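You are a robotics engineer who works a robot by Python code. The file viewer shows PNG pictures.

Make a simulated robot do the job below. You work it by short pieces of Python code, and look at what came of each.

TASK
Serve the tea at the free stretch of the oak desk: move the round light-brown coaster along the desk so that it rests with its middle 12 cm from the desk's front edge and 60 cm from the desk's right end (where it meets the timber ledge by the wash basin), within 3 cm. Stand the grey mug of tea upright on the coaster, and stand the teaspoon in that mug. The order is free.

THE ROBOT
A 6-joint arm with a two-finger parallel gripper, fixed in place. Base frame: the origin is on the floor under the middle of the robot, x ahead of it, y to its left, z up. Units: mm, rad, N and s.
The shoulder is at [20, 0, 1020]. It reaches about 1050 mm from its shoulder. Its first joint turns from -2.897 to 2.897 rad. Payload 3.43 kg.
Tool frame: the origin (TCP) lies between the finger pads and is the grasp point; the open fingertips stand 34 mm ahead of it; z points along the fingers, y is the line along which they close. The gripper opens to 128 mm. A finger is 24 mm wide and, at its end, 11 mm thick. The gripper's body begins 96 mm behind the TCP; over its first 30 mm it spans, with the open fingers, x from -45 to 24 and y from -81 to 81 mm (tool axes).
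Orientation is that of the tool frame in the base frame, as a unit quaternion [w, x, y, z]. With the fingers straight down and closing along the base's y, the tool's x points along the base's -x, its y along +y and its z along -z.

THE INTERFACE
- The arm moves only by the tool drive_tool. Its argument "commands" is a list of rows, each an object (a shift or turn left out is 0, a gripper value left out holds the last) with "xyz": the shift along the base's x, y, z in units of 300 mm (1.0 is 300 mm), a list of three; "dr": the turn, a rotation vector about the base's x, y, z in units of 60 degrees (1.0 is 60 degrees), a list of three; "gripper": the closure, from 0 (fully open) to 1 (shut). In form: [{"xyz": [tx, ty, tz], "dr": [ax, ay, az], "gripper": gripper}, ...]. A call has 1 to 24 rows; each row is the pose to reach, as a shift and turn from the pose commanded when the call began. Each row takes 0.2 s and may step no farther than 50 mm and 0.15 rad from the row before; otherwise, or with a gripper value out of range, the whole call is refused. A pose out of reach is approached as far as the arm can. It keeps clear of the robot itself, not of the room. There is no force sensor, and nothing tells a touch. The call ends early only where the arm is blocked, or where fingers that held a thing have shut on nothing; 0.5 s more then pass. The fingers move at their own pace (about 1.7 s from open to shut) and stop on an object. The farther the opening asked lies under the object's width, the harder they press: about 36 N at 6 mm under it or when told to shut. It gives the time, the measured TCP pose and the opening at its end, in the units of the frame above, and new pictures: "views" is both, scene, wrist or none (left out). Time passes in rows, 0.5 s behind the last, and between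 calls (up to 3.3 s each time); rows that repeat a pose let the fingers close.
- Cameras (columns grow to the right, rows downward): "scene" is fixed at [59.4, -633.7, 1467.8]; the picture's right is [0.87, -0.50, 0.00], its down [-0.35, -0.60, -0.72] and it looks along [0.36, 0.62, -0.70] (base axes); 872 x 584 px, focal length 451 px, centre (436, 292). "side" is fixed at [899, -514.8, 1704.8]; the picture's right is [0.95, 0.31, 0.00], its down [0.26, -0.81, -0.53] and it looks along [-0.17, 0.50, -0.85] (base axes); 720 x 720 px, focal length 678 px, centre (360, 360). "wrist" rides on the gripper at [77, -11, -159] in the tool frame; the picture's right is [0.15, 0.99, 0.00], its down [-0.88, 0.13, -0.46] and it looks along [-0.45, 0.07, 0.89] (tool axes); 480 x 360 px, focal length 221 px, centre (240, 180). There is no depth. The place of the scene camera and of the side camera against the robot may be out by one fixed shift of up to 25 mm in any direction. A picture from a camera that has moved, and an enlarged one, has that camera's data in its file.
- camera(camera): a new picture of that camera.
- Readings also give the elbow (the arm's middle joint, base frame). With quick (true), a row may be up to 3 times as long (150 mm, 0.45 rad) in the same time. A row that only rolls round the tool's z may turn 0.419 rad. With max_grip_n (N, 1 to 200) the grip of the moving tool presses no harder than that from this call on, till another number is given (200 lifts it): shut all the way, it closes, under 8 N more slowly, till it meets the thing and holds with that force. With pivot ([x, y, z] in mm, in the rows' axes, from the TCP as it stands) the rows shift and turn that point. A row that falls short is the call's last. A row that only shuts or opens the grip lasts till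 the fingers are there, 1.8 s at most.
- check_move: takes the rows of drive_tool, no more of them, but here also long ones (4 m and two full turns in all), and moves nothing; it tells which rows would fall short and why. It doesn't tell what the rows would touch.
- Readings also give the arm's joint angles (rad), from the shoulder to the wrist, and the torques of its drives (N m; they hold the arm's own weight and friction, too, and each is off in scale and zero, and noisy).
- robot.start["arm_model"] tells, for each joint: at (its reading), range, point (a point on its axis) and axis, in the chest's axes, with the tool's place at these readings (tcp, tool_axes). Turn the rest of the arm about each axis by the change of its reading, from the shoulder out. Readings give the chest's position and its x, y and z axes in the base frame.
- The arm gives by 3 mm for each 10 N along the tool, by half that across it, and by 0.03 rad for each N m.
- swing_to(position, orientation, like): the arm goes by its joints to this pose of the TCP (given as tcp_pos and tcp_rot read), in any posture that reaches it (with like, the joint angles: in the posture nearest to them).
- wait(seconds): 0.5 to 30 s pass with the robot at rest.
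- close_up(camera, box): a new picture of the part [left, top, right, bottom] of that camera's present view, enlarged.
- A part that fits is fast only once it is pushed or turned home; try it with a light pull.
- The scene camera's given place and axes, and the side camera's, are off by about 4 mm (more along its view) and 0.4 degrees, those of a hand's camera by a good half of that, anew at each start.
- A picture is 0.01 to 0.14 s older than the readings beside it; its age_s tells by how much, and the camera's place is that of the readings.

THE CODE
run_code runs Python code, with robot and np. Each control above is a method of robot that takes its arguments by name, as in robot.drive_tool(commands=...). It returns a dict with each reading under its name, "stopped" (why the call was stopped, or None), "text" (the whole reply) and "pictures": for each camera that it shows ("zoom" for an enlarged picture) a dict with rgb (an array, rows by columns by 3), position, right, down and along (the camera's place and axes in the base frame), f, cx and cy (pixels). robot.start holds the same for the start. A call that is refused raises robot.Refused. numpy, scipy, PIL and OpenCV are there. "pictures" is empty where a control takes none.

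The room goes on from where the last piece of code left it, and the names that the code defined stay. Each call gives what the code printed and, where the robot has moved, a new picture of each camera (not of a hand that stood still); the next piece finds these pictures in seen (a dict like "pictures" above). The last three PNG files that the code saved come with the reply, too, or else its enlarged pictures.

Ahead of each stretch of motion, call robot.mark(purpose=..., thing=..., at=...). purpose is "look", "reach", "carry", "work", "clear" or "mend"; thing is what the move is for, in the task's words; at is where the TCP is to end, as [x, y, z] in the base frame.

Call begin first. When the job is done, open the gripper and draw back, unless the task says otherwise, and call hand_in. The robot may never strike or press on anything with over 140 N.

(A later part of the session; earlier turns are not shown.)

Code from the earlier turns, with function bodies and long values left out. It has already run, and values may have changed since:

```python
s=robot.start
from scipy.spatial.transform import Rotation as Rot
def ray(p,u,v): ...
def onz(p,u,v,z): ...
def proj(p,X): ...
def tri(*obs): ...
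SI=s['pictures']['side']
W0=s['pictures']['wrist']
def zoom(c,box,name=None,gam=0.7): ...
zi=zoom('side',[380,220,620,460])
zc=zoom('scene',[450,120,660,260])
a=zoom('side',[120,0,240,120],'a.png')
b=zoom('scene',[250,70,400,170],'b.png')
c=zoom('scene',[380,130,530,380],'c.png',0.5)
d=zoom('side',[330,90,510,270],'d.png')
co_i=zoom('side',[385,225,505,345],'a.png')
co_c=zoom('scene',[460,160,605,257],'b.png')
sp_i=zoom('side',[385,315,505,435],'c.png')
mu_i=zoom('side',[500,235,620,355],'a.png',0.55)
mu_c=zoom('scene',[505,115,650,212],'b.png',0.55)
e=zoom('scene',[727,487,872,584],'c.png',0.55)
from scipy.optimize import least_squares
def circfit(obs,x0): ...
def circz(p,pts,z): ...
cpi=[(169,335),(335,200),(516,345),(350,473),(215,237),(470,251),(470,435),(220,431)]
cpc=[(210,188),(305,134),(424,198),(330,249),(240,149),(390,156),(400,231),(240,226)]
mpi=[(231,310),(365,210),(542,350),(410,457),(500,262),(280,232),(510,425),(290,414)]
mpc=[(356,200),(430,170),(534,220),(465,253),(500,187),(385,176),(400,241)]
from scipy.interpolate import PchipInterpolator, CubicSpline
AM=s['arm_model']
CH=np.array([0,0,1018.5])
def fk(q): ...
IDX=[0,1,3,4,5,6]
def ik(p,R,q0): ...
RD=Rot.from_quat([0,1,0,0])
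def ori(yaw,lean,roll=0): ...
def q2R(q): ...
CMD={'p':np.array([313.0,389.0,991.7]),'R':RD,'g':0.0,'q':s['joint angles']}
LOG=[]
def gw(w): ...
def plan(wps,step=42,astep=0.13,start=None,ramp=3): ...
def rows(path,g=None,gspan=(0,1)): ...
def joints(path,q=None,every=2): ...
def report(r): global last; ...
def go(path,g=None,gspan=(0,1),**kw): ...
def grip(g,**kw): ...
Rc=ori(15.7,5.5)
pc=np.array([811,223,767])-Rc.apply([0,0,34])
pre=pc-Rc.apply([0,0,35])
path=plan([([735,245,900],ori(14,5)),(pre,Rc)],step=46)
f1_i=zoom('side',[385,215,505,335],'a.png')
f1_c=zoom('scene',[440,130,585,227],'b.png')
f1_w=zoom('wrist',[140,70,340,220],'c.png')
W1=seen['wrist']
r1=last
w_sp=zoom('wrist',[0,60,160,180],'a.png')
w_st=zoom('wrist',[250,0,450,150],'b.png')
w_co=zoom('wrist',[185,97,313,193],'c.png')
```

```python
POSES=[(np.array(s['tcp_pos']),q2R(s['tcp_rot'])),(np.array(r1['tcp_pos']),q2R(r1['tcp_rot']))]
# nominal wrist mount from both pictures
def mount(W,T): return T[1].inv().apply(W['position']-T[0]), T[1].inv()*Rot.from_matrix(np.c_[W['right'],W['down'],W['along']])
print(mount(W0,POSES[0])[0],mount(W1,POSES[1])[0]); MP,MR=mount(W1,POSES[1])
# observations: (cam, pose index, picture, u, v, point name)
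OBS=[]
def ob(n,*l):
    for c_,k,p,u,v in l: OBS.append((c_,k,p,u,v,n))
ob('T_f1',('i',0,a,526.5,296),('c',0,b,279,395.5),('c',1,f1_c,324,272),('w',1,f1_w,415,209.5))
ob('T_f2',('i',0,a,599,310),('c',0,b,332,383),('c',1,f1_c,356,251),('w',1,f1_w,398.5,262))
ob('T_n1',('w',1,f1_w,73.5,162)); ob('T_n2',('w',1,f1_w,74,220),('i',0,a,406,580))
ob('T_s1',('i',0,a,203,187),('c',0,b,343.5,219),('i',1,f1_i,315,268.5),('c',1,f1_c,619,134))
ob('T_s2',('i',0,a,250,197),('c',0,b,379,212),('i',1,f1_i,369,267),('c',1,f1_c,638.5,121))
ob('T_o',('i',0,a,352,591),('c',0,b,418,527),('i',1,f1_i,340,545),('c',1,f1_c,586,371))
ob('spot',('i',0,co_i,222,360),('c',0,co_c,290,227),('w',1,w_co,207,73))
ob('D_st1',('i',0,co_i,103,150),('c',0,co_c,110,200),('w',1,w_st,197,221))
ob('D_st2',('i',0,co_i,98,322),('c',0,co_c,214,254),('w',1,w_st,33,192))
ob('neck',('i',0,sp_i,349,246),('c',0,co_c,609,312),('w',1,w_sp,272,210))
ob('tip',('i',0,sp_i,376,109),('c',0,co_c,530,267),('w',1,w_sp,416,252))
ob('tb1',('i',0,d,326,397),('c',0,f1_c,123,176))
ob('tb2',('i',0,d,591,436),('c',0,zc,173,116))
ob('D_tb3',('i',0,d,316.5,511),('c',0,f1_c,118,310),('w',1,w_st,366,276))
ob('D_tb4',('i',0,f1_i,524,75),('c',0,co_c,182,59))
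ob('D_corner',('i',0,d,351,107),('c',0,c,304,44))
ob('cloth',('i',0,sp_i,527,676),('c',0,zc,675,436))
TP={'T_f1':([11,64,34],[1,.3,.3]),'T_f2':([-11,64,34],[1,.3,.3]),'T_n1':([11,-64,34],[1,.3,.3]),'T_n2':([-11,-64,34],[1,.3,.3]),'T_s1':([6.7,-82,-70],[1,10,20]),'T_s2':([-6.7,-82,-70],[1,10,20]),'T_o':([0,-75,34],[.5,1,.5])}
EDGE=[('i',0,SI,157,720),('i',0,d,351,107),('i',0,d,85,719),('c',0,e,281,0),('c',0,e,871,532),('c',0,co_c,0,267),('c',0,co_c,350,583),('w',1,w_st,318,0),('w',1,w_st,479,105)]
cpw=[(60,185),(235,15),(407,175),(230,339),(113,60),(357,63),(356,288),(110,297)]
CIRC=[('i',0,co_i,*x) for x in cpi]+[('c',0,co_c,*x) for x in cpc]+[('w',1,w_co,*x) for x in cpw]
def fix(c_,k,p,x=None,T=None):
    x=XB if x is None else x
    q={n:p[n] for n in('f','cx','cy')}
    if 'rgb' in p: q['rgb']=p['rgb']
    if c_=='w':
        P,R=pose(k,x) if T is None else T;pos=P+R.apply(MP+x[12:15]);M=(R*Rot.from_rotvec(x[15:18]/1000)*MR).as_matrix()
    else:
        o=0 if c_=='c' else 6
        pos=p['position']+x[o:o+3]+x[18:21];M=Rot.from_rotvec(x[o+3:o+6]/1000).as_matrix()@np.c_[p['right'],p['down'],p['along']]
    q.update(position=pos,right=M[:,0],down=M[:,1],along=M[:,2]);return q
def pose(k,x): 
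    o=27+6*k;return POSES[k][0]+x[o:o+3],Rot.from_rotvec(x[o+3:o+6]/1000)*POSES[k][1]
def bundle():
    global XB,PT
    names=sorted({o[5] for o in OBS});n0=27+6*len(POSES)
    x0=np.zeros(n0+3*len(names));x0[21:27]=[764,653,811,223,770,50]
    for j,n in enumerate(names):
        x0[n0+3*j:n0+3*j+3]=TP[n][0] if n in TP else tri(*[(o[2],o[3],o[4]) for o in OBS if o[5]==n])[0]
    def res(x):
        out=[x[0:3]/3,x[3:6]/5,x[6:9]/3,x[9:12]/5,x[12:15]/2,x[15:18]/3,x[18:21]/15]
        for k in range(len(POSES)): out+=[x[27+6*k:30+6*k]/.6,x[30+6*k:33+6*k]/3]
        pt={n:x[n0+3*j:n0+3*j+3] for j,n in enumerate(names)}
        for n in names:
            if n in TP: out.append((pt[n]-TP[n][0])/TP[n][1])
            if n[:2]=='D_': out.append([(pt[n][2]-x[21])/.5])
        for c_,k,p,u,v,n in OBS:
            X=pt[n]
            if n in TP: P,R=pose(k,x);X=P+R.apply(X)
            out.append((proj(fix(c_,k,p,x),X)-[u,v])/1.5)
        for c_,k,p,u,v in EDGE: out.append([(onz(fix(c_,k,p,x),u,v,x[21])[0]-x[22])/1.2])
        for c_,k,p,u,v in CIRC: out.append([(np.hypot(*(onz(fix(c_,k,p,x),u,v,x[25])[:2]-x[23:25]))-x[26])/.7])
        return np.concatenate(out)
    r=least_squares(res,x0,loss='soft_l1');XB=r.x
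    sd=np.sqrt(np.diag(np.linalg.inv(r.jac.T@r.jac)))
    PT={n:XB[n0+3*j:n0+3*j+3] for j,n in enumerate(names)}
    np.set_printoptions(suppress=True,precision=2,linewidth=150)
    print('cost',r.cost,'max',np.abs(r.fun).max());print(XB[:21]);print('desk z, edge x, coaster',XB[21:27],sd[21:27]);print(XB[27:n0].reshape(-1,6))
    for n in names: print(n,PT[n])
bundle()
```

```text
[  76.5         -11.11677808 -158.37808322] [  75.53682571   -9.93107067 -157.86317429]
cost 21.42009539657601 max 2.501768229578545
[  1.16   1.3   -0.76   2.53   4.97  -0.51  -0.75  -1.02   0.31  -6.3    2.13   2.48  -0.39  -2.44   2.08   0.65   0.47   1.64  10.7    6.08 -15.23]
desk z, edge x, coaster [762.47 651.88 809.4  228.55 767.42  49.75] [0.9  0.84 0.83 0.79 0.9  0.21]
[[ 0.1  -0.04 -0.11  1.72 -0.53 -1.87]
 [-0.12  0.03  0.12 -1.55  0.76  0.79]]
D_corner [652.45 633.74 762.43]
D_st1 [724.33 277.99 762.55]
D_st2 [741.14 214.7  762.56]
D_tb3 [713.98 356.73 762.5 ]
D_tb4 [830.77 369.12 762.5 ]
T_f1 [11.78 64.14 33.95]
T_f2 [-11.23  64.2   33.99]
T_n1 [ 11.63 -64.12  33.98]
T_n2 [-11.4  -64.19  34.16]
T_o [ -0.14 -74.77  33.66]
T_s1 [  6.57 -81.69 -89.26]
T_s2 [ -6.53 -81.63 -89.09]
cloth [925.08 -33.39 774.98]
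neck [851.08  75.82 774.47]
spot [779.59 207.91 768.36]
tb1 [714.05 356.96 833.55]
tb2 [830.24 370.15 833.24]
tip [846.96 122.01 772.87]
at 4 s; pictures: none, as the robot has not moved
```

```python
DZ=762.5
tgt=np.array([809.4,228.5,DZ+2.1])-Rc.apply([0,0,34])
off=np.array([803.1,220.0,837.8])-CMD['p']
path=plan([(tgt-off+[-1,-0.5,14],Rc),(tgt-off,Rc)],step=14,ramp=2)
r=go(path,g=gw(116))
f2_i=zoom('side',[385,225,505,345],'a.png'); f2_c=zoom('scene',[440,140,585,237],'b.png'); f2_w=zoom('wrist',[140,85,340,235],'c.png')
```

```text
t 5.8 stop None cmd [807.8 228.8 796.3] tcp [806.0, 228.4, 796.3] fk [805.1 228.9 798.2] rot err [ 0.15  0.2  -0.27] w 116.0
  q [-0.283, 1.29, 0.0, 0.489, 0.002, 1.271, 0.012] tau [0.12, -35.19, 0.06, -11.24, -0.12, -0.24, 0.05]
at 6 s; pictures: scene, wrist, side, a.png, b.png, c.png
```

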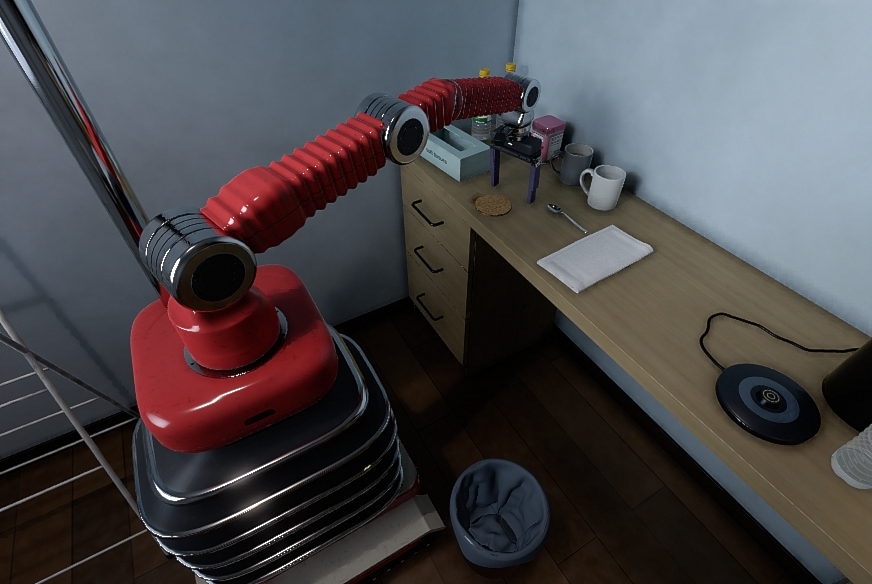

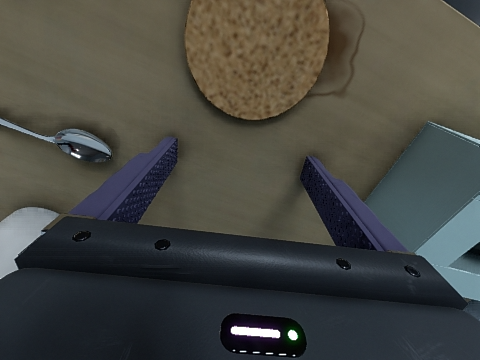

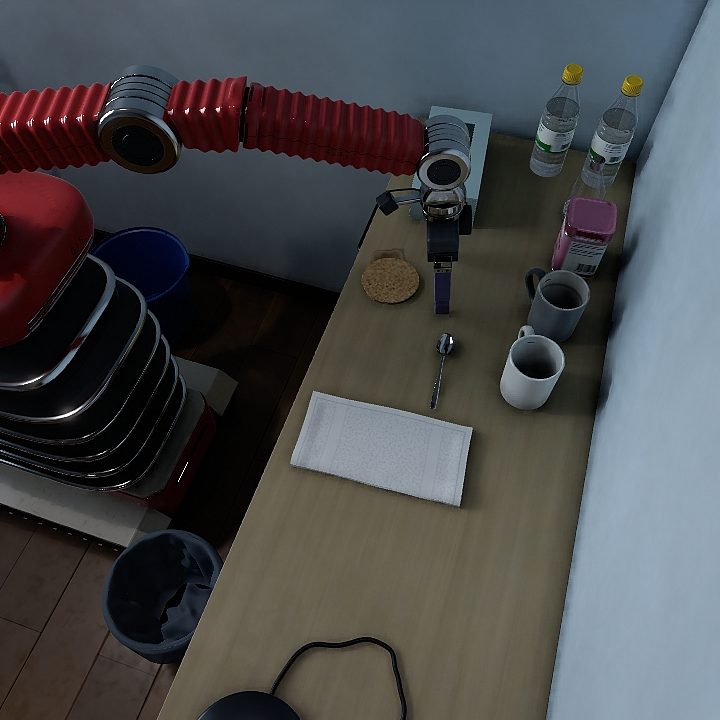

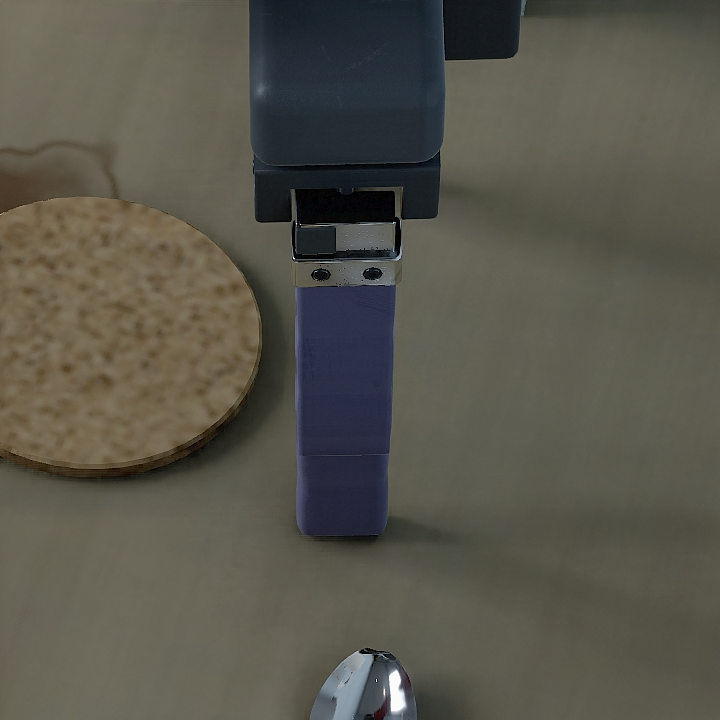

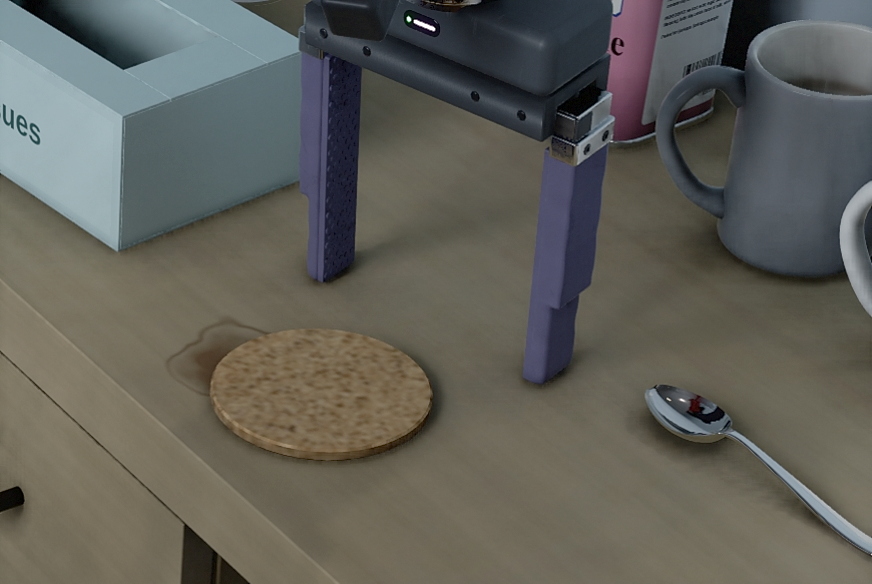

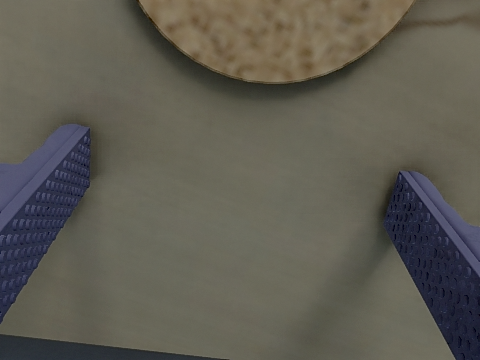

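```python
r2=last;W2=seen['wrist']
POSES.append((np.array(r2['tcp_pos']),q2R(r2['tcp_rot'])))
g_i=zoom('side',[330,220,450,340],'a.png'); g_w=zoom('wrist',[160,0,360,150],'b.png'); w_sp2=zoom('wrist',[0,80,160,200],'c.png')
print(mount(W2,POSES[2])[0])
print(circz(fix('c',0,f2_c),[(210,388),(315,328),(432,394),(330,454),(243,344),(398,351),(405,435),(243,431)],767.5))
```

```text
[  75.72  -11.62 -158.69]
(array([724.1, 201.8,  50. ]), np.float64(1.0))
at 6 s; pictures: a.png, b.png, c.png
```

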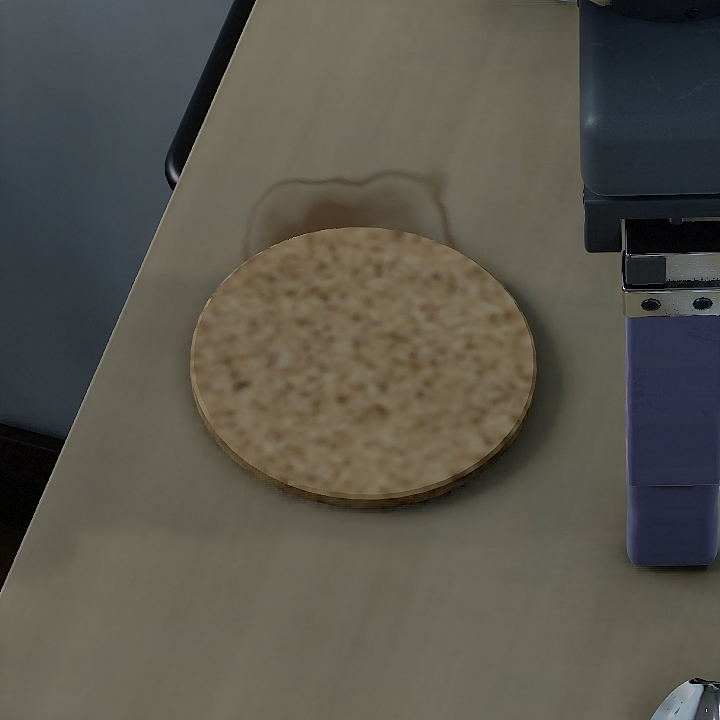

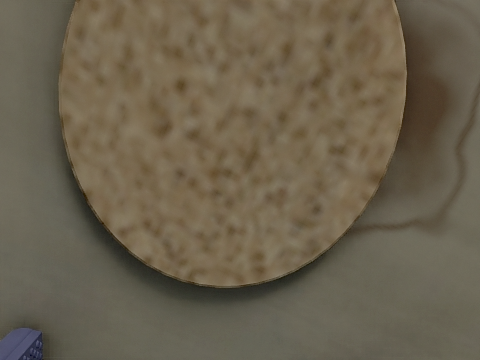

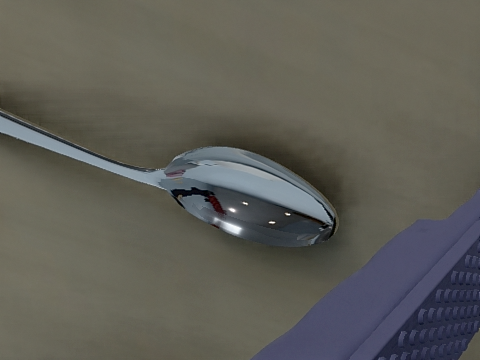

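```python
ob('D_st1',('w',2,g_w,438,224)); ob('neck',('w',2,w_sp2,159,179)); ob('tip',('w',2,w_sp2,337,228))
bundle()
print(circz(fix('i',0,g_i),[(191,362),(358,227),(537,370),(368,499),(238,264),(491,277),(490,462),(241,457)],767.5))
print(circz(fix('w',2,g_w),[(59,90),(75,0),(393,0),(407,70),(225,288),(110,231),(350,229)],768))
Rg=ori(-10,0)
off=np.array([-1.3,-0.6,1.0])
tgt=np.array([724.2,201.8,DZ+1.0+34])
p0=CMD['p']
path=plan([(p0+[-14,-4,14],ori(12,4.5)),(tgt-off+[8,2,16],ori(-8,0.3)),(tgt-off,Rg)],step=22,ramp=2)
joints(path,every=1)
```

```text
cost 23.29331732604186 max 2.246639391456995
[  1.2    1.34  -0.71   2.74   5.61  -0.41  -0.78  -1.06   0.27  -6.2    2.41   2.57  -0.38  -2.42   1.96   0.75   0.6    1.65  11.03   6.05 -15.39]
desk z, edge x, coaster [762.1  651.74 809.34 228.91 766.93  49.77] [0.9  0.79 0.74 0.76 0.89 0.2 ]
[[ 0.07 -0.02 -0.12  2.08 -0.48 -1.83]
 [-0.17  0.33 -0.3  -0.7   0.95  1.04]
 [ 0.08 -0.31  0.56 -1.2  -0.15 -0.26]]
D_corner [652.3  634.17 762.07]
D_st1 [724.26 278.04 762.23]
D_st2 [741.05 214.99 762.16]
D_tb3 [713.84 357.11 762.13]
D_tb4 [830.7  369.42 762.11]
T_f1 [11.8  64.15 33.95]
T_f2 [-11.22  64.2   34.  ]
T_n1 [ 11.63 -64.13  33.98]
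T_n2 [-11.4  -64.2   34.15]
T_o [ -0.13 -74.78  33.66]
T_s1 [  6.54 -81.65 -89.29]
T_s2 [ -6.55 -81.58 -89.12]
cloth [925.09 -33.1  774.31]
neck [850.97  76.17 773.78]
spot [779.52 208.25 767.87]
tb1 [713.97 357.25 833.19]
tb2 [830.19 370.51 832.8 ]
tip [847.16 122.54 772.17]
(array([725. , 202. ,  49.8]), np.float64(0.9))
(array([724.6, 202.9,  49.1]), np.float64(0.5))
0 [805. 228. 800.] [-0.28  1.28  0.5  -0.    1.27  0.02] 0.0
1 [794. 225. 810.] [-0.28  1.22  0.6  -0.01  1.24  0.08] 0.0
2 [774. 218. 812.] [-0.28  1.14  0.75 -0.01  1.2   0.19] 0.0
3 [755. 211. 812.] [-0.28  1.08  0.87 -0.01  1.17  0.3 ] 0.0
4 [735. 205. 812.] [-0.28  1.02  0.98 -0.    1.14  0.41] 0.0
5 [727. 203. 801.] [-0.28  1.01  1.03 -0.    1.1   0.45] 0.0
6 [726. 202. 796.] [-0.28  1.01  1.04 -0.    1.09  0.45] 0.0
at 6 s; pictures: none, as the robot has not moved
```

```python
DZ=762.2
tgt=np.array([724.6,202.2,DZ+1.1+34])
path=plan([(p0+[-14,-4,14],ori(12,4.5)),(tgt-off+[8,2,16],ori(-8,0.3)),(tgt-off,Rg)],step=22,ramp=2)
robot.mark(purpose='mend',thing='coaster',at=tgt.tolist())
r=go(path)
f3_i=zoom('side',[330,220,450,340],'a.png'); f3_c=zoom('scene',[420,145,565,242],'b.png'); f3_w=zoom('wrist',[140,85,340,235],'c.png')
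```

```text
t 7.7 stop None cmd [725.9 202.8 796.3] tcp [724.3, 203.4, 796.6] fk [723.8 203.7 798.4] rot err [-0.   -0.    0.02] w 116.0
  q [-0.281, 1.005, 0.0, 1.047, 0.002, 1.087, 0.454] tau [-0.17, -33.2, 0.09, -10.32, -0.18, -0.03, 0.09]
at 8 s; pictures: scene, wrist, side, a.png, b.png, c.png
```

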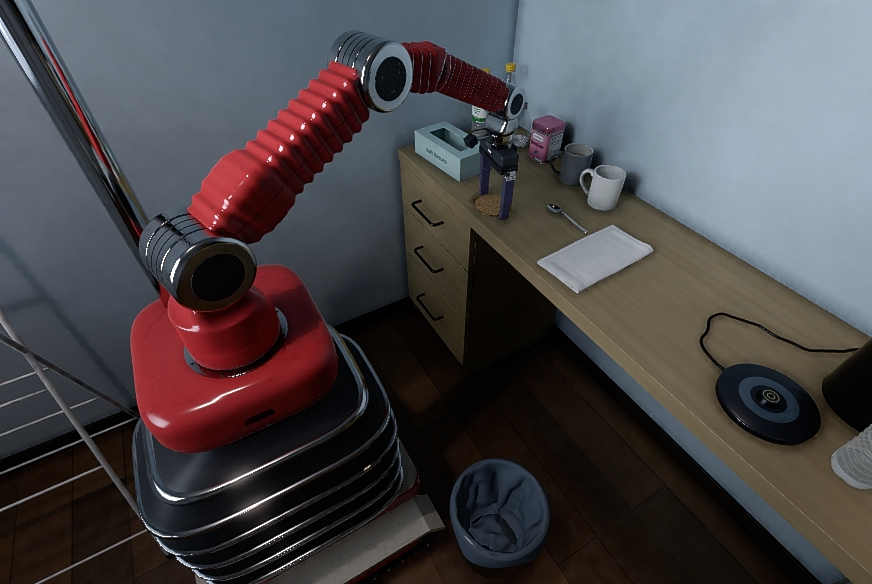

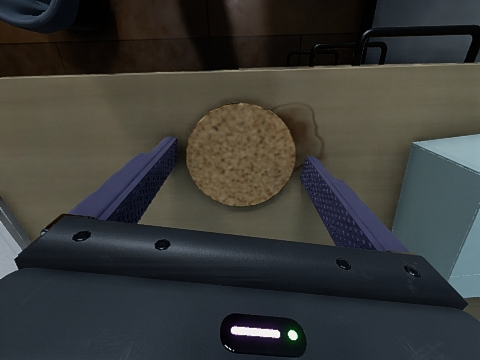

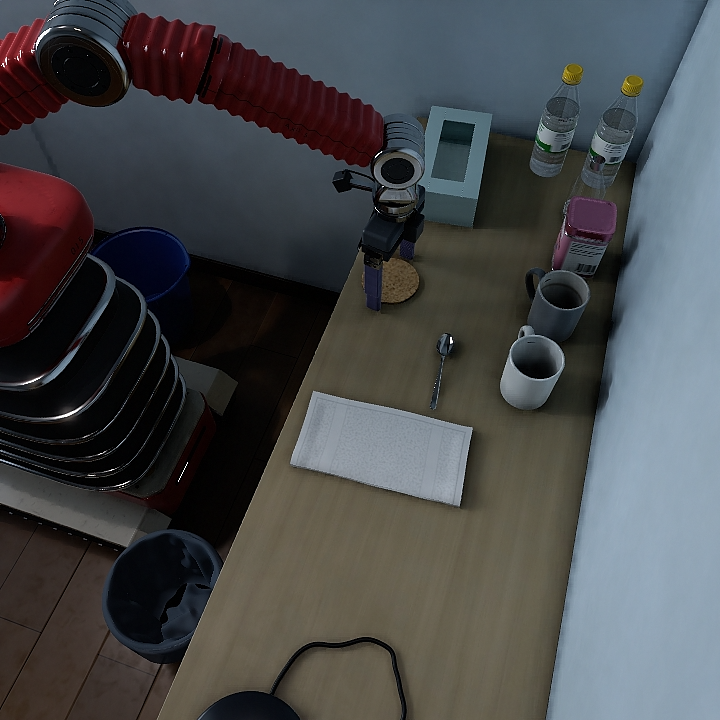

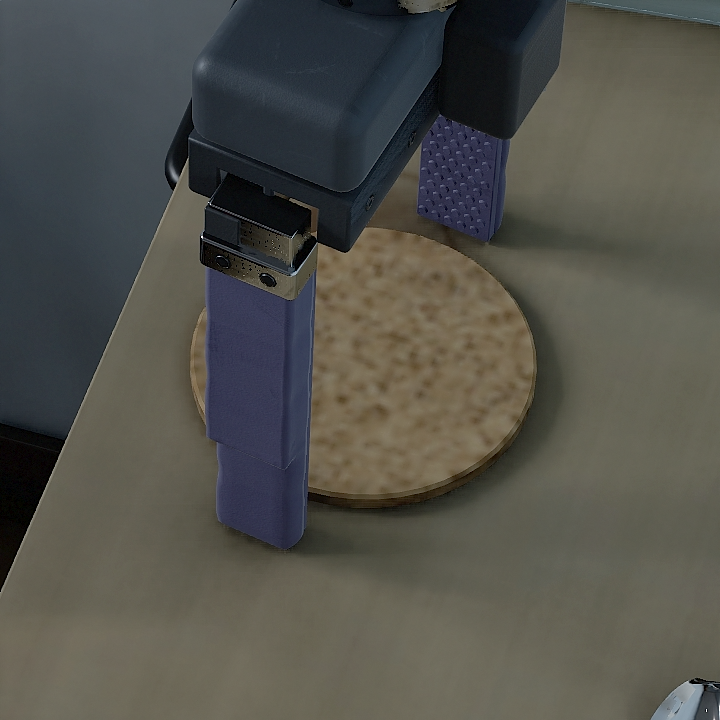

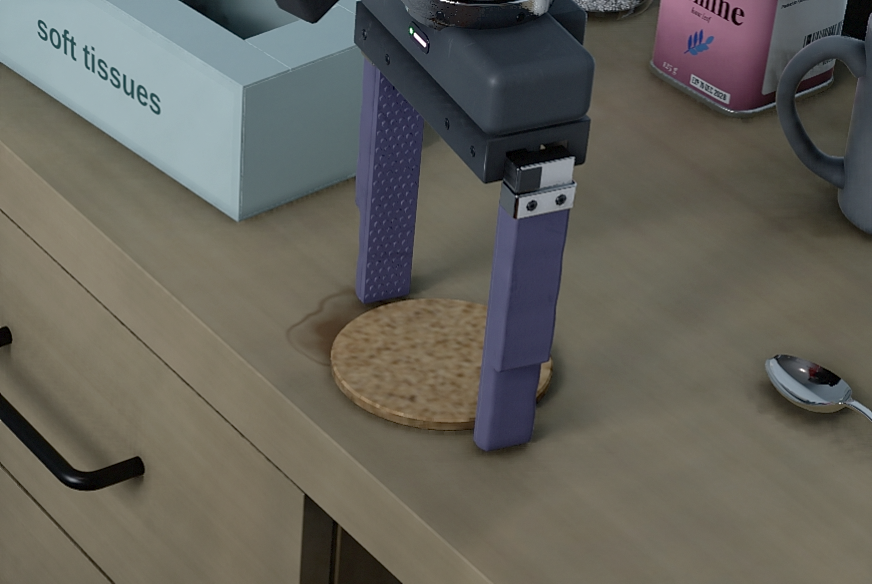

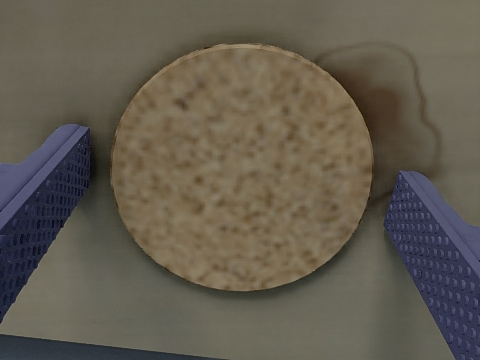

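```python
r3=last;W3=seen['wrist']
robot.mark(purpose='reach',thing='coaster',at=tgt.tolist())
r=grip(1.0,max_grip_n=15)
f4_w=zoom('wrist',[140,85,340,235],'c.png')
E=fix('c',0,e); wallx=np.mean([onz(fix('i',0,mu_i),634,719,DZ)[0],onz(fix('i',0,SI),547,719,DZ)[0],onz(fix('c',0,mu_c),871,537,DZ)[0]]);print(wallx)
for u,v in[(630,583),(722,544)]:
    o,dd=ray(E,u,v); print('ledge',o+dd*(wallx-o[0])/dd[0])
```

```text
t 9.3 stop None cmd [725.9 202.8 796.3] tcp [724.8, 203.3, 796.6] fk [724.2 203.8 798.1] rot err [-0.   -0.    0.02] w 98.0
  q [-0.281, 1.009, 0.0, 1.04, 0.002, 1.093, 0.452] tau [-0.11, -33.01, -0.02, -10.69, -0.09, 0.08, 0.14]
1098.9158484380193
ledge [1098.92 -862.61  100.45]
ledge [1098.92 -863.02  162.23]
at 9 s; pictures: scene, wrist, side, c.png
```

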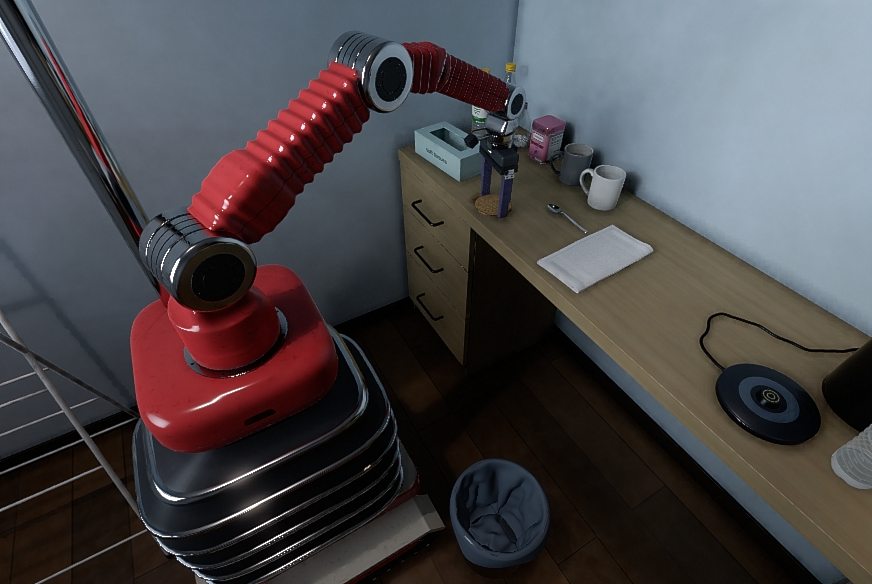

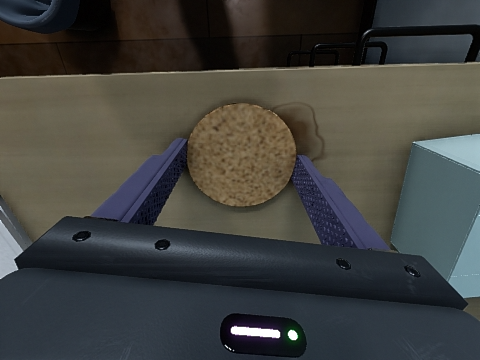

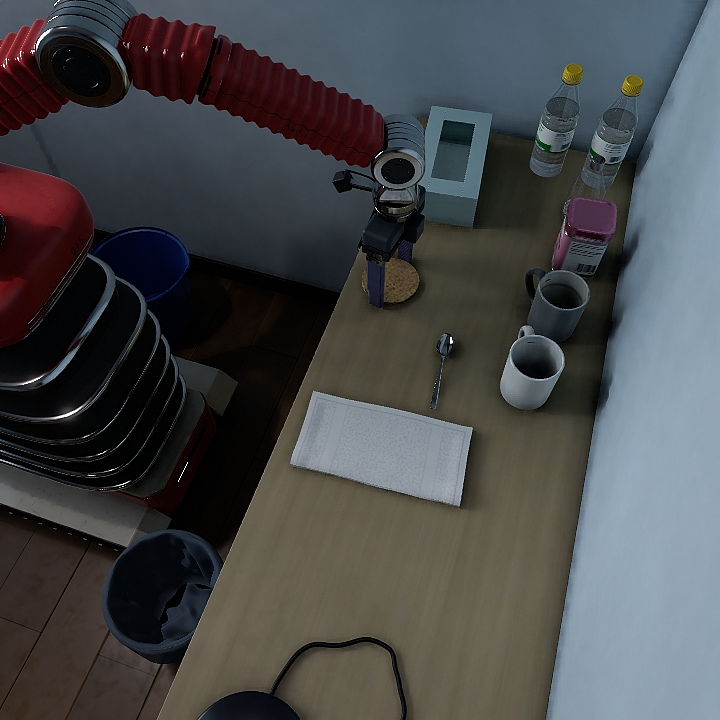

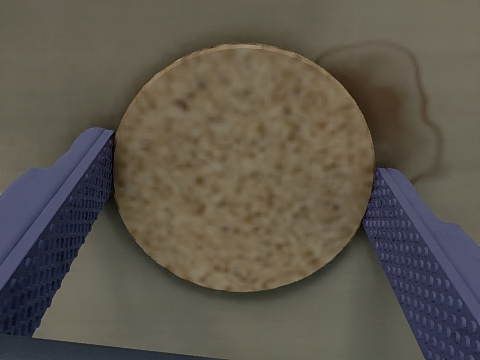

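```python
GOAL=np.array([772,-265.])
Rp=ori(-19,1.5)
tp=np.array([*GOAL,796.3-34+0.9])-Rp.apply([0,0,34])+[1.2,0,0]
p0=CMD['p']
path=plan([(p0+[1,-8,30],Rg),(p0+[10,-110,55],ori(-12,0.3)),(tp+[-10,110,55],ori(-17,1.2)),(tp+[-1,8,28],Rp),(tp,Rp)],step=40)
joints(path,every=3)
robot.mark(purpose='carry',thing='coaster',at=tp.tolist())
r=go(path)
f5_i=zoom('side',[270,480,390,600],'a.png'); f5_c=zoom('scene',[570,245,715,342],'b.png'); f5_w=zoom('wrist',[140,85,340,235],'c.png')
```

```text
0 [726. 202. 803.] [-0.28  1.01  1.03 -0.    1.1   0.45] 0.0
3 [732. 137. 847.] [-0.19  0.93  1.07 -0.    1.14  0.38] 0.0
6 [743.  26. 852.] [-0.04  0.91  1.09 -0.    1.13  0.27] 0.0
9 [755. -86. 852.] [ 0.12  0.96  1.   -0.    1.17  0.16] 0.0
12 [ 766. -198.  848.] [ 0.26  1.08  0.78 -0.    1.26  0.05] 0.0
15 [ 772. -264.  803.] [ 0.34  1.25  0.55 -0.    1.31 -0.01] 0.0
16 [ 772. -265.  797.] [ 0.34  1.26  0.55  0.    1.31 -0.01] 0.0
t 13.3 stop None cmd [ 772.4 -264.7  797.2] tcp [772.4, -264.7, 796.7] fk [ 771.  -264.5  799.2] rot err [-0.32  0.04  0.11] w 98.0
  q [0.337, 1.246, 0.0, 0.571, -0.005, 1.297, -0.007] tau [0.67, -35.32, 0.03, -10.74, -0.18, -0.13, 0.14]
at 13 s; pictures: scene, wrist, side, a.png, b.png, c.png
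```

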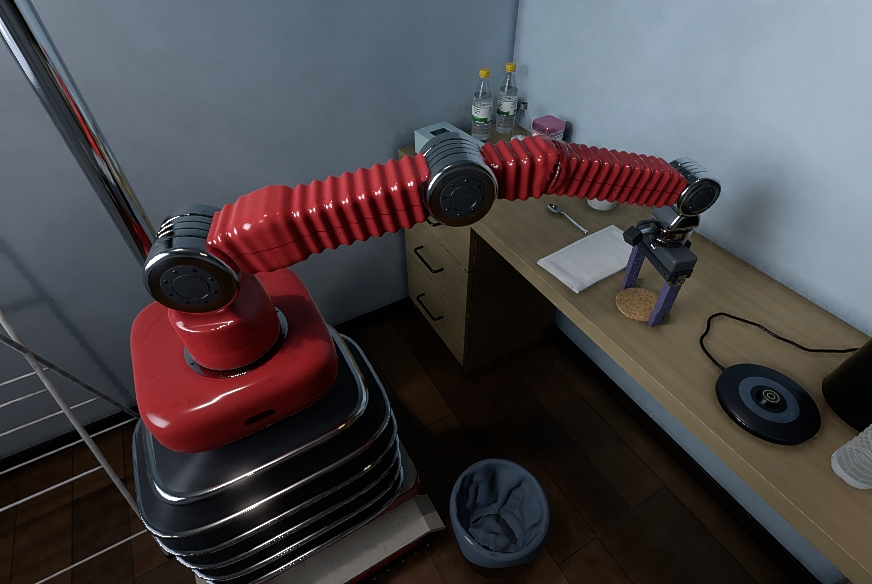

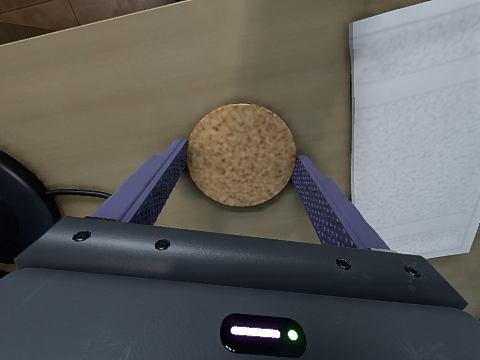

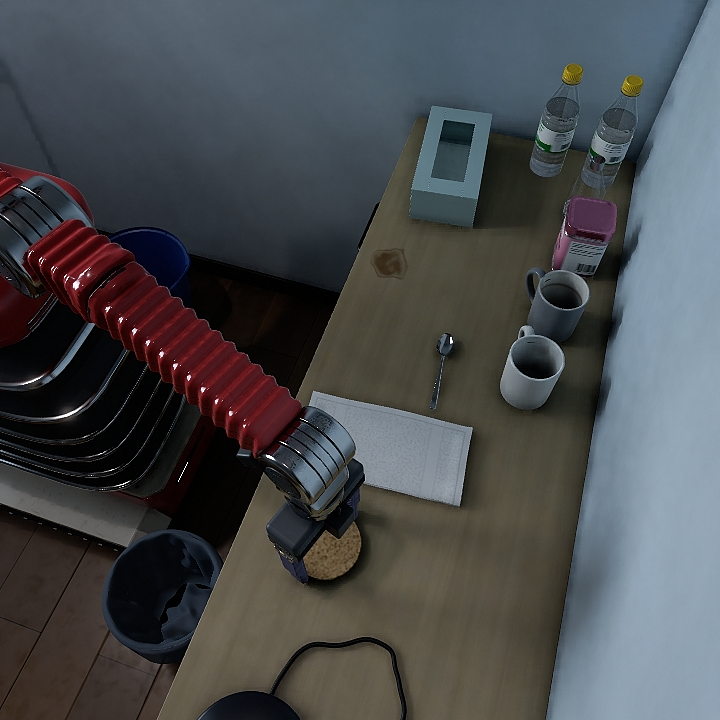

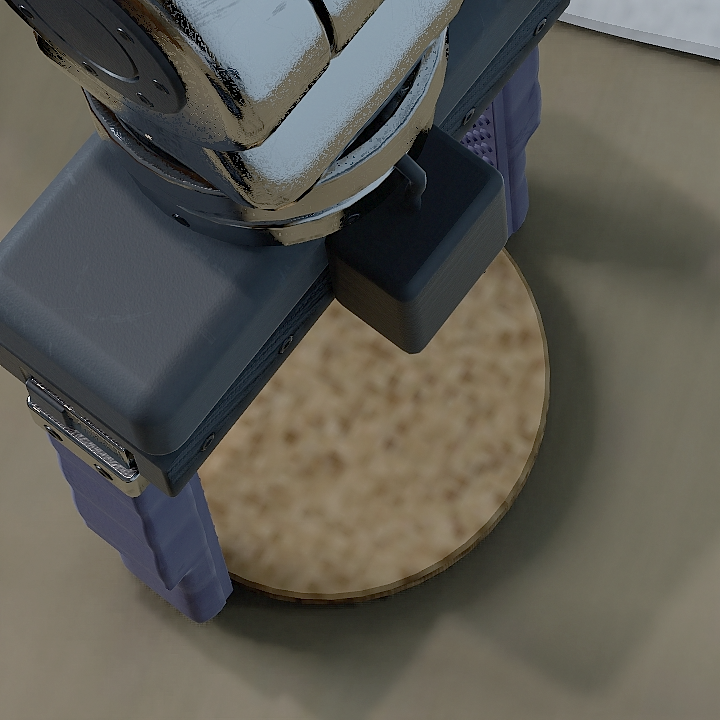

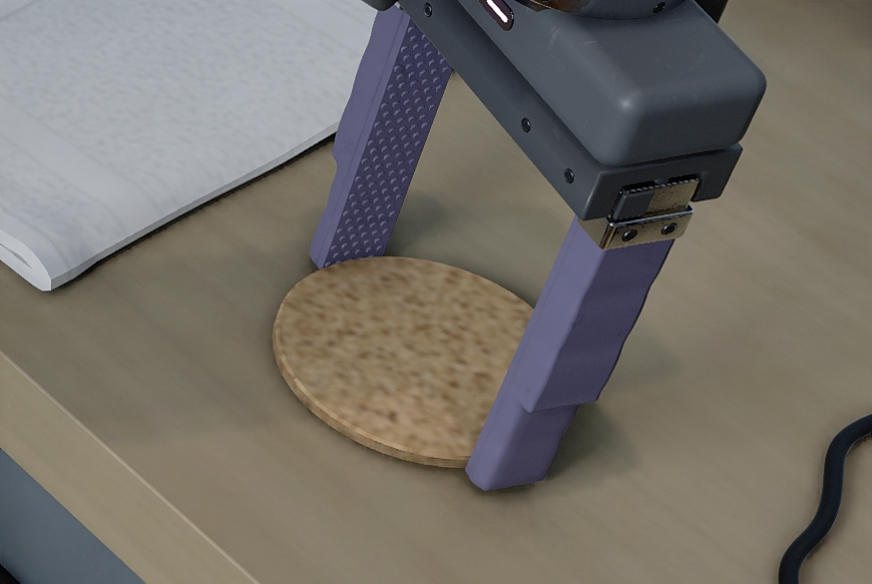

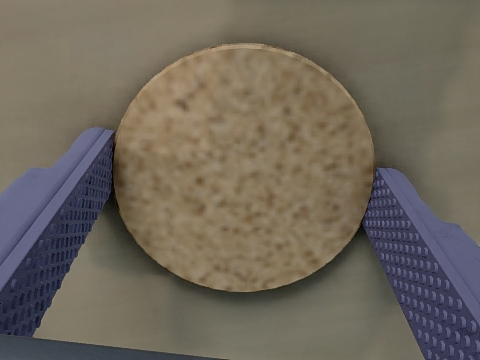

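```python
r5=last;W5=seen['wrist']
MI=fix('i',0,mu_i);MC=fix('c',0,mu_c)
mg,er=circfit([(MI,mpi),(MC,mpc)],[1000,195,860,40]);print('grey',mg,er)
print('handle top',tri((MI,215,205),(MC,320,220)))
print('white rim',tri((fix('i',0,zi),472,413),(fix('c',0,zc),667,219)))
print('white handle',tri((MI,160,553),(MC,505,326)))
print('tea line',[onz(MI,330,294,z).round(1) for z in(825,830,835)])
print('tin',onz(MI,312,215,DZ),onz(MI,550,266,DZ))
# handle outline in its vertical plane
def onplane(p,u,v,P0,n):
    o,dd=ray(p,u,v);return o+dd*((P0-o)@n)/(dd@n)
for ang in(143,147):
    h=np.array([np.cos(np.radians(ang)),np.sin(np.radians(ang)),0]);n=np.cross(h,[0,0,1]);P0=np.array([mg[0],mg[1],DZ])
    print(ang,[(round((onplane(MC,u,v,P0,n)-P0)@h),round(onplane(MC,u,v,P0,n)[2]-DZ)) for u,v in[(320,216),(285,235),(265,280),(280,330),(325,366)]])
    print(proj(MI,P0+h*70+[0,0,55]),proj(MI,P0+h*40+[0,0,82]))
```

```text
grey [1003.7  199.   855.3   39.9] 1.0
handle top (array([954.5, 228.2, 851.6]), [1.2, 1.2])
white rim (array([986.4,  62.5, 856.8]), [0.2, 0.2])
white handle (array([962.2, 114.8, 849.2]), [1.6, 1.6])
tea line [array([990.6, 232.4, 825. ]), array([990.1, 228.1, 830. ]), array([989.6, 223.8, 835. ])]
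tin [986.55 313.68 762.2 ] [1055.13  316.24  762.2 ]
143 [(55, 87), (70, 77), (75, 53), (64, 28), (39, 10)]
[172.09 249.  ] [270.24 257.61]
147 [(56, 89), (71, 79), (76, 56), (65, 30), (40, 12)]
[159.11 257.45] [262.65 262.6 ]
at 13 s; pictures: none, as the robot has not moved
```

```python
Rm=ori(-11,65); zm=Rm.apply([0,0,1])
MUG=np.array([1003.7,199.0]); cm=np.array([*MUG,DZ+60]); tm=cm-16*zm
prem=tm-75*zm
p0=CMD['p']
pathA=plan([(p0+[-3,2,35],ori(-19,3)),([790,-120,900],ori(-18,25)),([850,130,905],ori(-12,58)),(prem-22*zm,Rm),(prem,Rm)],step=44)
q=joints(pathA)
pathB=plan([(tm,Rm)],start=pathA[-1],step=22,ramp=2);q=joints(pathB,q)
Rq=ori(-40,65); tq=np.array([*GOAL,DZ+66])-16*Rq.apply([0,0,1])
pathC=plan([(tm+[-6,1,22],Rm),(tm+[-110,10,55],ori(-13,65)),([800,60,890],ori(-25,65)),(tq+[5,60,50],ori(-38,65)),(tq+[0,0,12],Rq)],start=pathB[-1],step=34,ramp=4);q=joints(pathC,q)
print(robot.check_move(commands=rows(pathA[::3]+pathB[-1:]+pathC[::2]+pathC[-1:]))['text'])
```

```text
0 [ 772. -265.  804.] [ 0.34  1.24  0.57  0.    1.3  -0.01] 0.0
2 [ 771. -247.  855.] [ 0.32  1.06  0.8  -0.    1.17  0.01] 0.0
4 [ 782. -171.  891.] [ 0.21  0.83  1.16 -0.05  0.84  0.14] 0.0
6 [796. -88. 901.] [ 0.08  0.73  1.38 -0.22  0.54  0.39] 0.0
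8 [812.  -5. 904.] [-0.06  0.7   1.51 -0.75  0.31  0.98] 0.0
10 [833.  78. 905.] [-0.19  0.74  1.53 -1.57  0.33  1.84] 0.0
12 [860. 158. 901.] [-0.31  0.85  1.42 -1.82  0.46  2.12] 0.0
14 [898. 218. 873.] [-0.38  1.03  1.2  -1.82  0.53  2.13] 0.0
16 [923. 215. 861.] [-0.36  1.11  1.07 -1.76  0.51  2.04] 0.0
0 [927. 214. 859.] [-0.36  1.12  1.05 -1.75  0.5   2.03] 0.0
2 [956. 208. 845.] [-0.34  1.23  0.87 -1.63  0.48  1.88] 0.0
4 [985. 203. 831.] [-0.32  1.37  0.62 -1.42  0.47  1.63] 0.0
5 [989. 202. 829.] [-0.32  1.39  0.57 -1.37  0.47  1.58] 0.0
0 [989. 202. 833.] [-0.32  1.38  0.58 -1.38  0.47  1.58] 0.0
2 [972. 204. 860.] [-0.33  1.25  0.77 -1.49  0.47  1.72] 0.0
4 [912. 210. 879.] [-0.37  1.05  1.13 -1.75  0.53  2.05] 0.0
6 [851. 193. 887.] [-0.39  0.91  1.4  -1.87  0.62  2.25] 0.0
8 [821. 133. 889.] [-0.34  0.83  1.56 -1.93  0.67  2.36] 0.0
10 [802.  68. 890.] [-0.27  0.77  1.66 -1.98  0.69  2.43] 0.0
12 [789.   1. 890.] [-0.19  0.74  1.73 -2.03  0.7   2.48] 0.0
14 [779. -66. 889.] [-0.1   0.73  1.76 -2.09  0.69  2.52] 0.0
16 [ 772. -133.  887.] [ 0.    0.73  1.77 -2.15  0.67  2.56] 0.0
18 [ 765. -200.  884.] [ 0.1   0.74  1.76 -2.21  0.65  2.58] 0.0
20 [ 762. -243.  858.] [ 0.17  0.8   1.74 -2.3   0.65  2.65] 0.0
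22 [ 761. -256.  847.] [ 0.19  0.82  1.73 -2.33  0.65  2.67] 0.0
every row is in reach
at 13 s; pictures: scene, wrist, side
```

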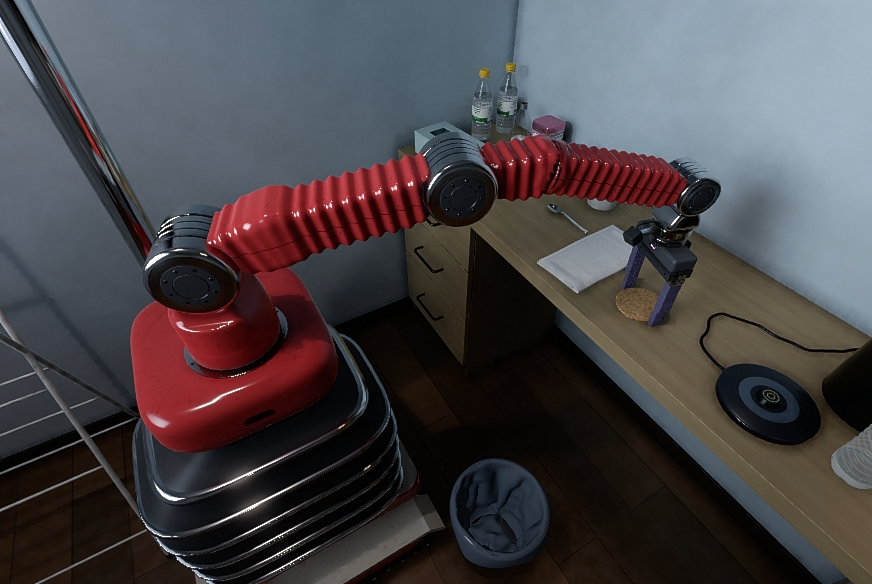

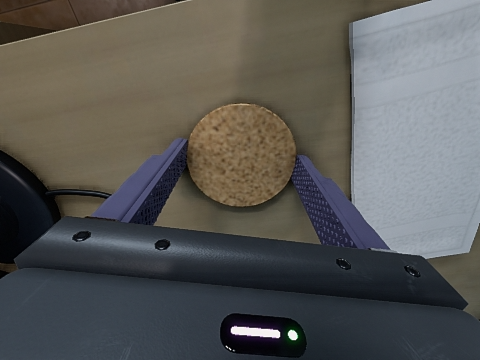

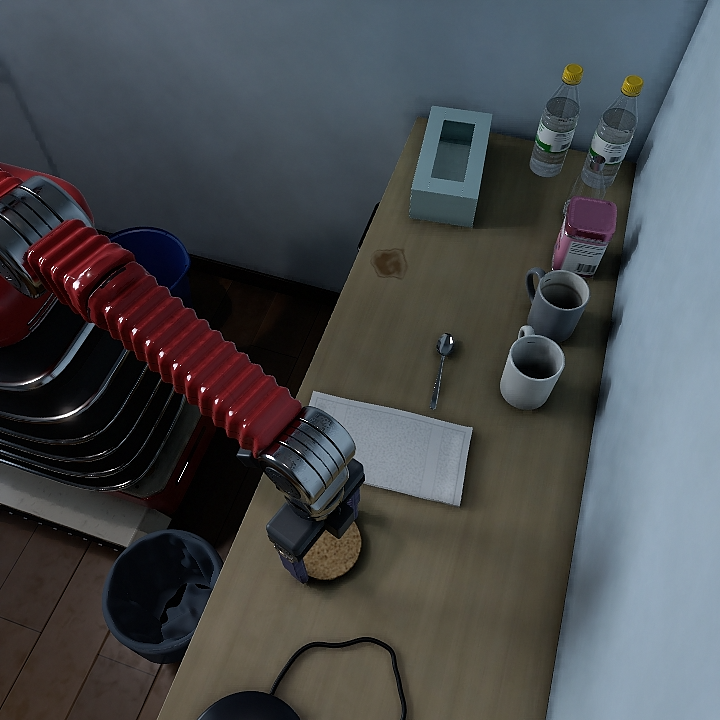

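```python
robot.mark(purpose='clear',thing='coaster',at=CMD['p'].tolist())
r=grip(gw(114))
robot.mark(purpose='reach',thing='grey mug of tea',at=tm.tolist())
r=go(pathA,g=gw(100),gspan=(0.5,1))
f6_i=zoom('side',[470,230,620,380],'a.png',0.6); f6_c=zoom('scene',[490,115,635,212],'b.png'); f6_w=zoom('wrist',[120,60,360,240],'c.png')
```

```text
t 14.0 stop None cmd [ 772.4 -264.7  797.2] tcp [772.6, -265.0, 796.2] fk [ 771.7 -264.7  798.4] rot err [ 0.22 -0.16  0.  ] w 113.9
  q [0.34, 1.248, 0.0, 0.569, 0.005, 1.295, -0.012] tau [-0.36, -36.08, -0.15, -10.81, -0.19, -0.13, 0.1]
t 18.0 stop None cmd [922.7 214.7 860.7] tcp [922.4, 217.2, 860.3] fk [921.3 217.3 862.2] rot err [ 0.02 -0.05 -0.15] w 99.3
  q [-0.367, 1.103, 0.0, 1.073, -1.754, 0.511, 2.04] tau [0.49, -34.97, 0.01, -10.63, -0.73, 0.51, 0.1]
at 18 s; pictures: scene, wrist, side, a.png, b.png, c.png
```

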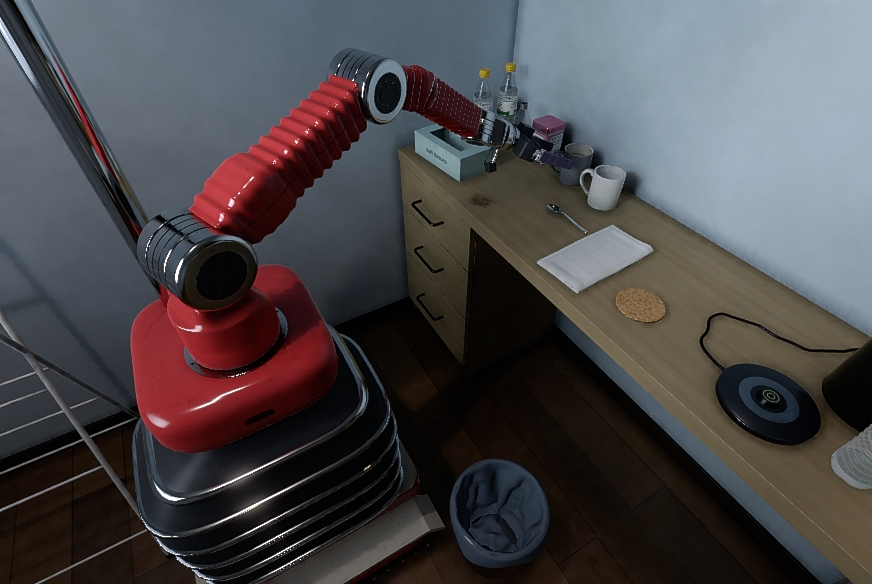

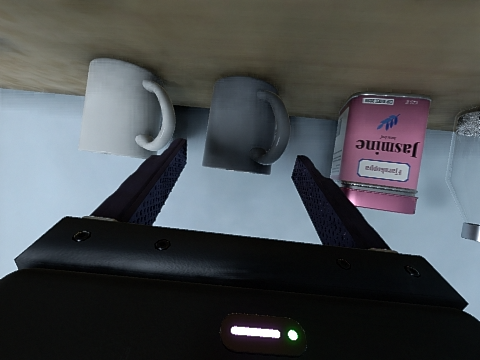

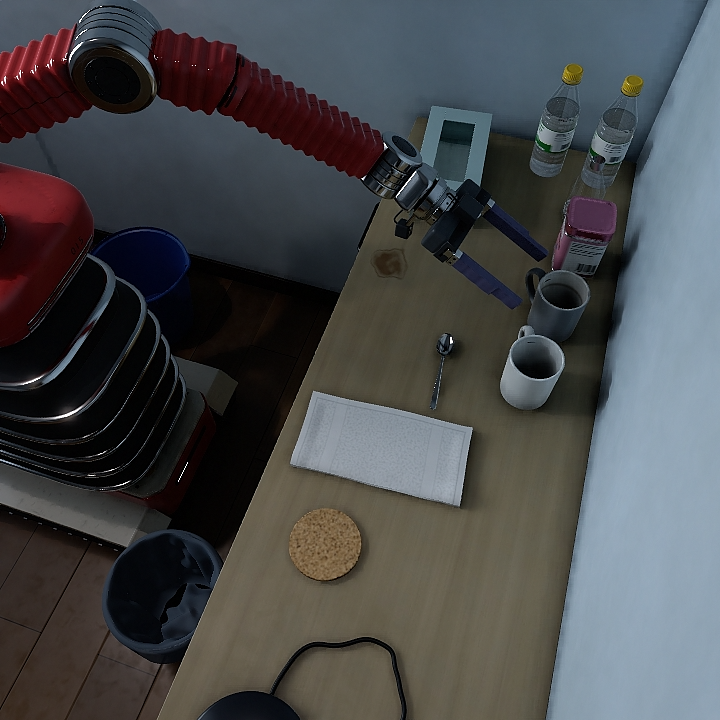

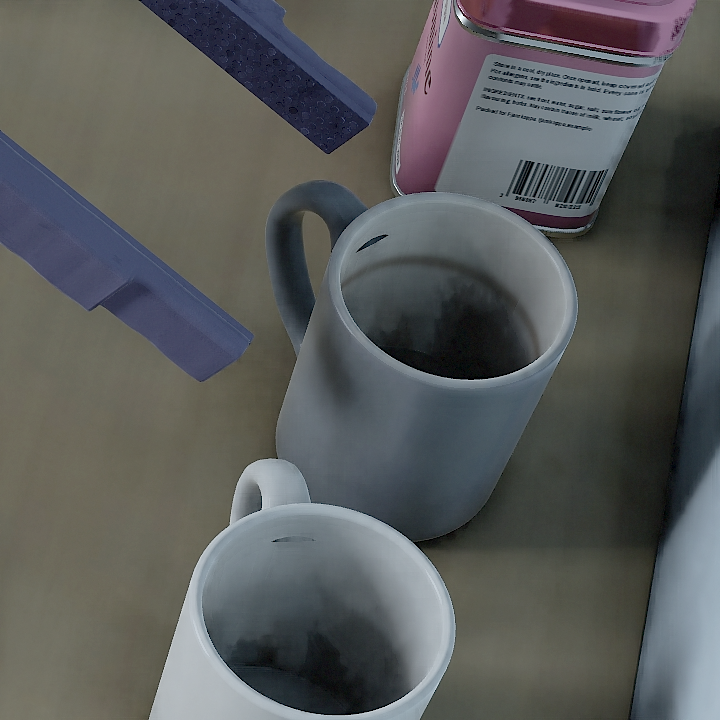

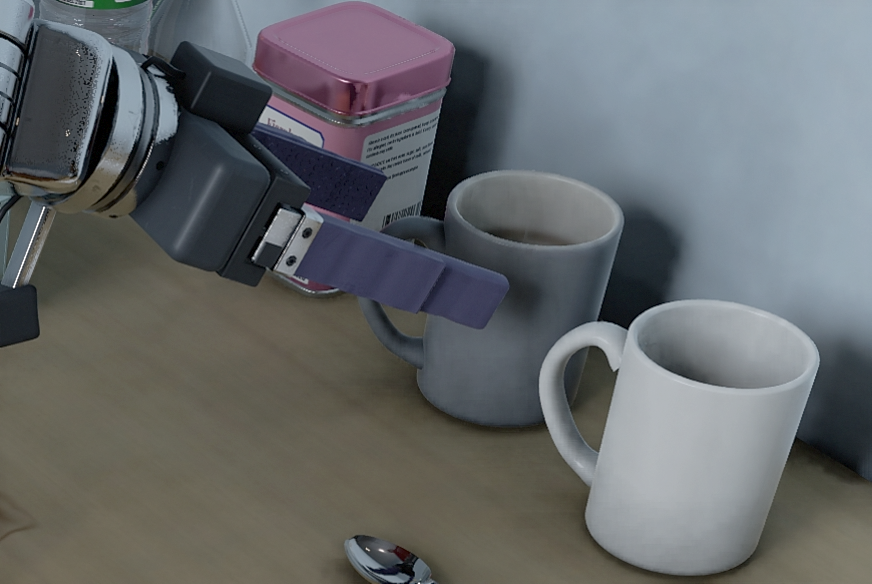

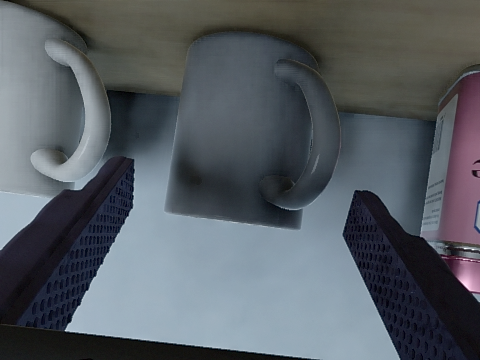

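```python
r6=last;T6=(np.array(r6['tcp_pos']),q2R(r6['tcp_rot']))
Wm=fix('w',0,f6_w,T=T6); lat=Rm.apply([0,1,0])
for sg in(-1,1): print(proj(Wm,np.array([*MUG,857])+sg*40*lat),proj(Wm,np.array([*MUG,DZ+4])+sg*40*lat))
I6=fix('i',0,f6_i)
for t in([11.5,49.6,34],[-11.5,49.6,34],[-11.5,-49.6,34]): print(proj(I6,T6[0]+T6[1].apply(t)))
h=np.array([np.cos(np.radians(115)),np.sin(np.radians(115)),0]);X=onplane(Wm,111,120,np.array([986.4,62.5,DZ]),np.cross(h,[0,0,1]));print('white handle',X,(X-cm)@lat)
h=np.array([np.cos(np.radians(147)),np.sin(np.radians(147)),0]);print('grey handle',proj(Wm,np.array([*MUG,DZ+55])+72*h+7*lat))
k_i=zoom('side',[265,485,385,605],'a.png')
```

```text
[161.47 213.28] [181.37  54.46]
[298.13 231.29] [319.24  75.84]
[332.27 152.55]
[373.5  122.86]
[259.82 331.73]
white handle [947.7  145.49 817.07] -63.21306744660134
grey handle [326.27 141.32]
at 18 s; pictures: a.png
```

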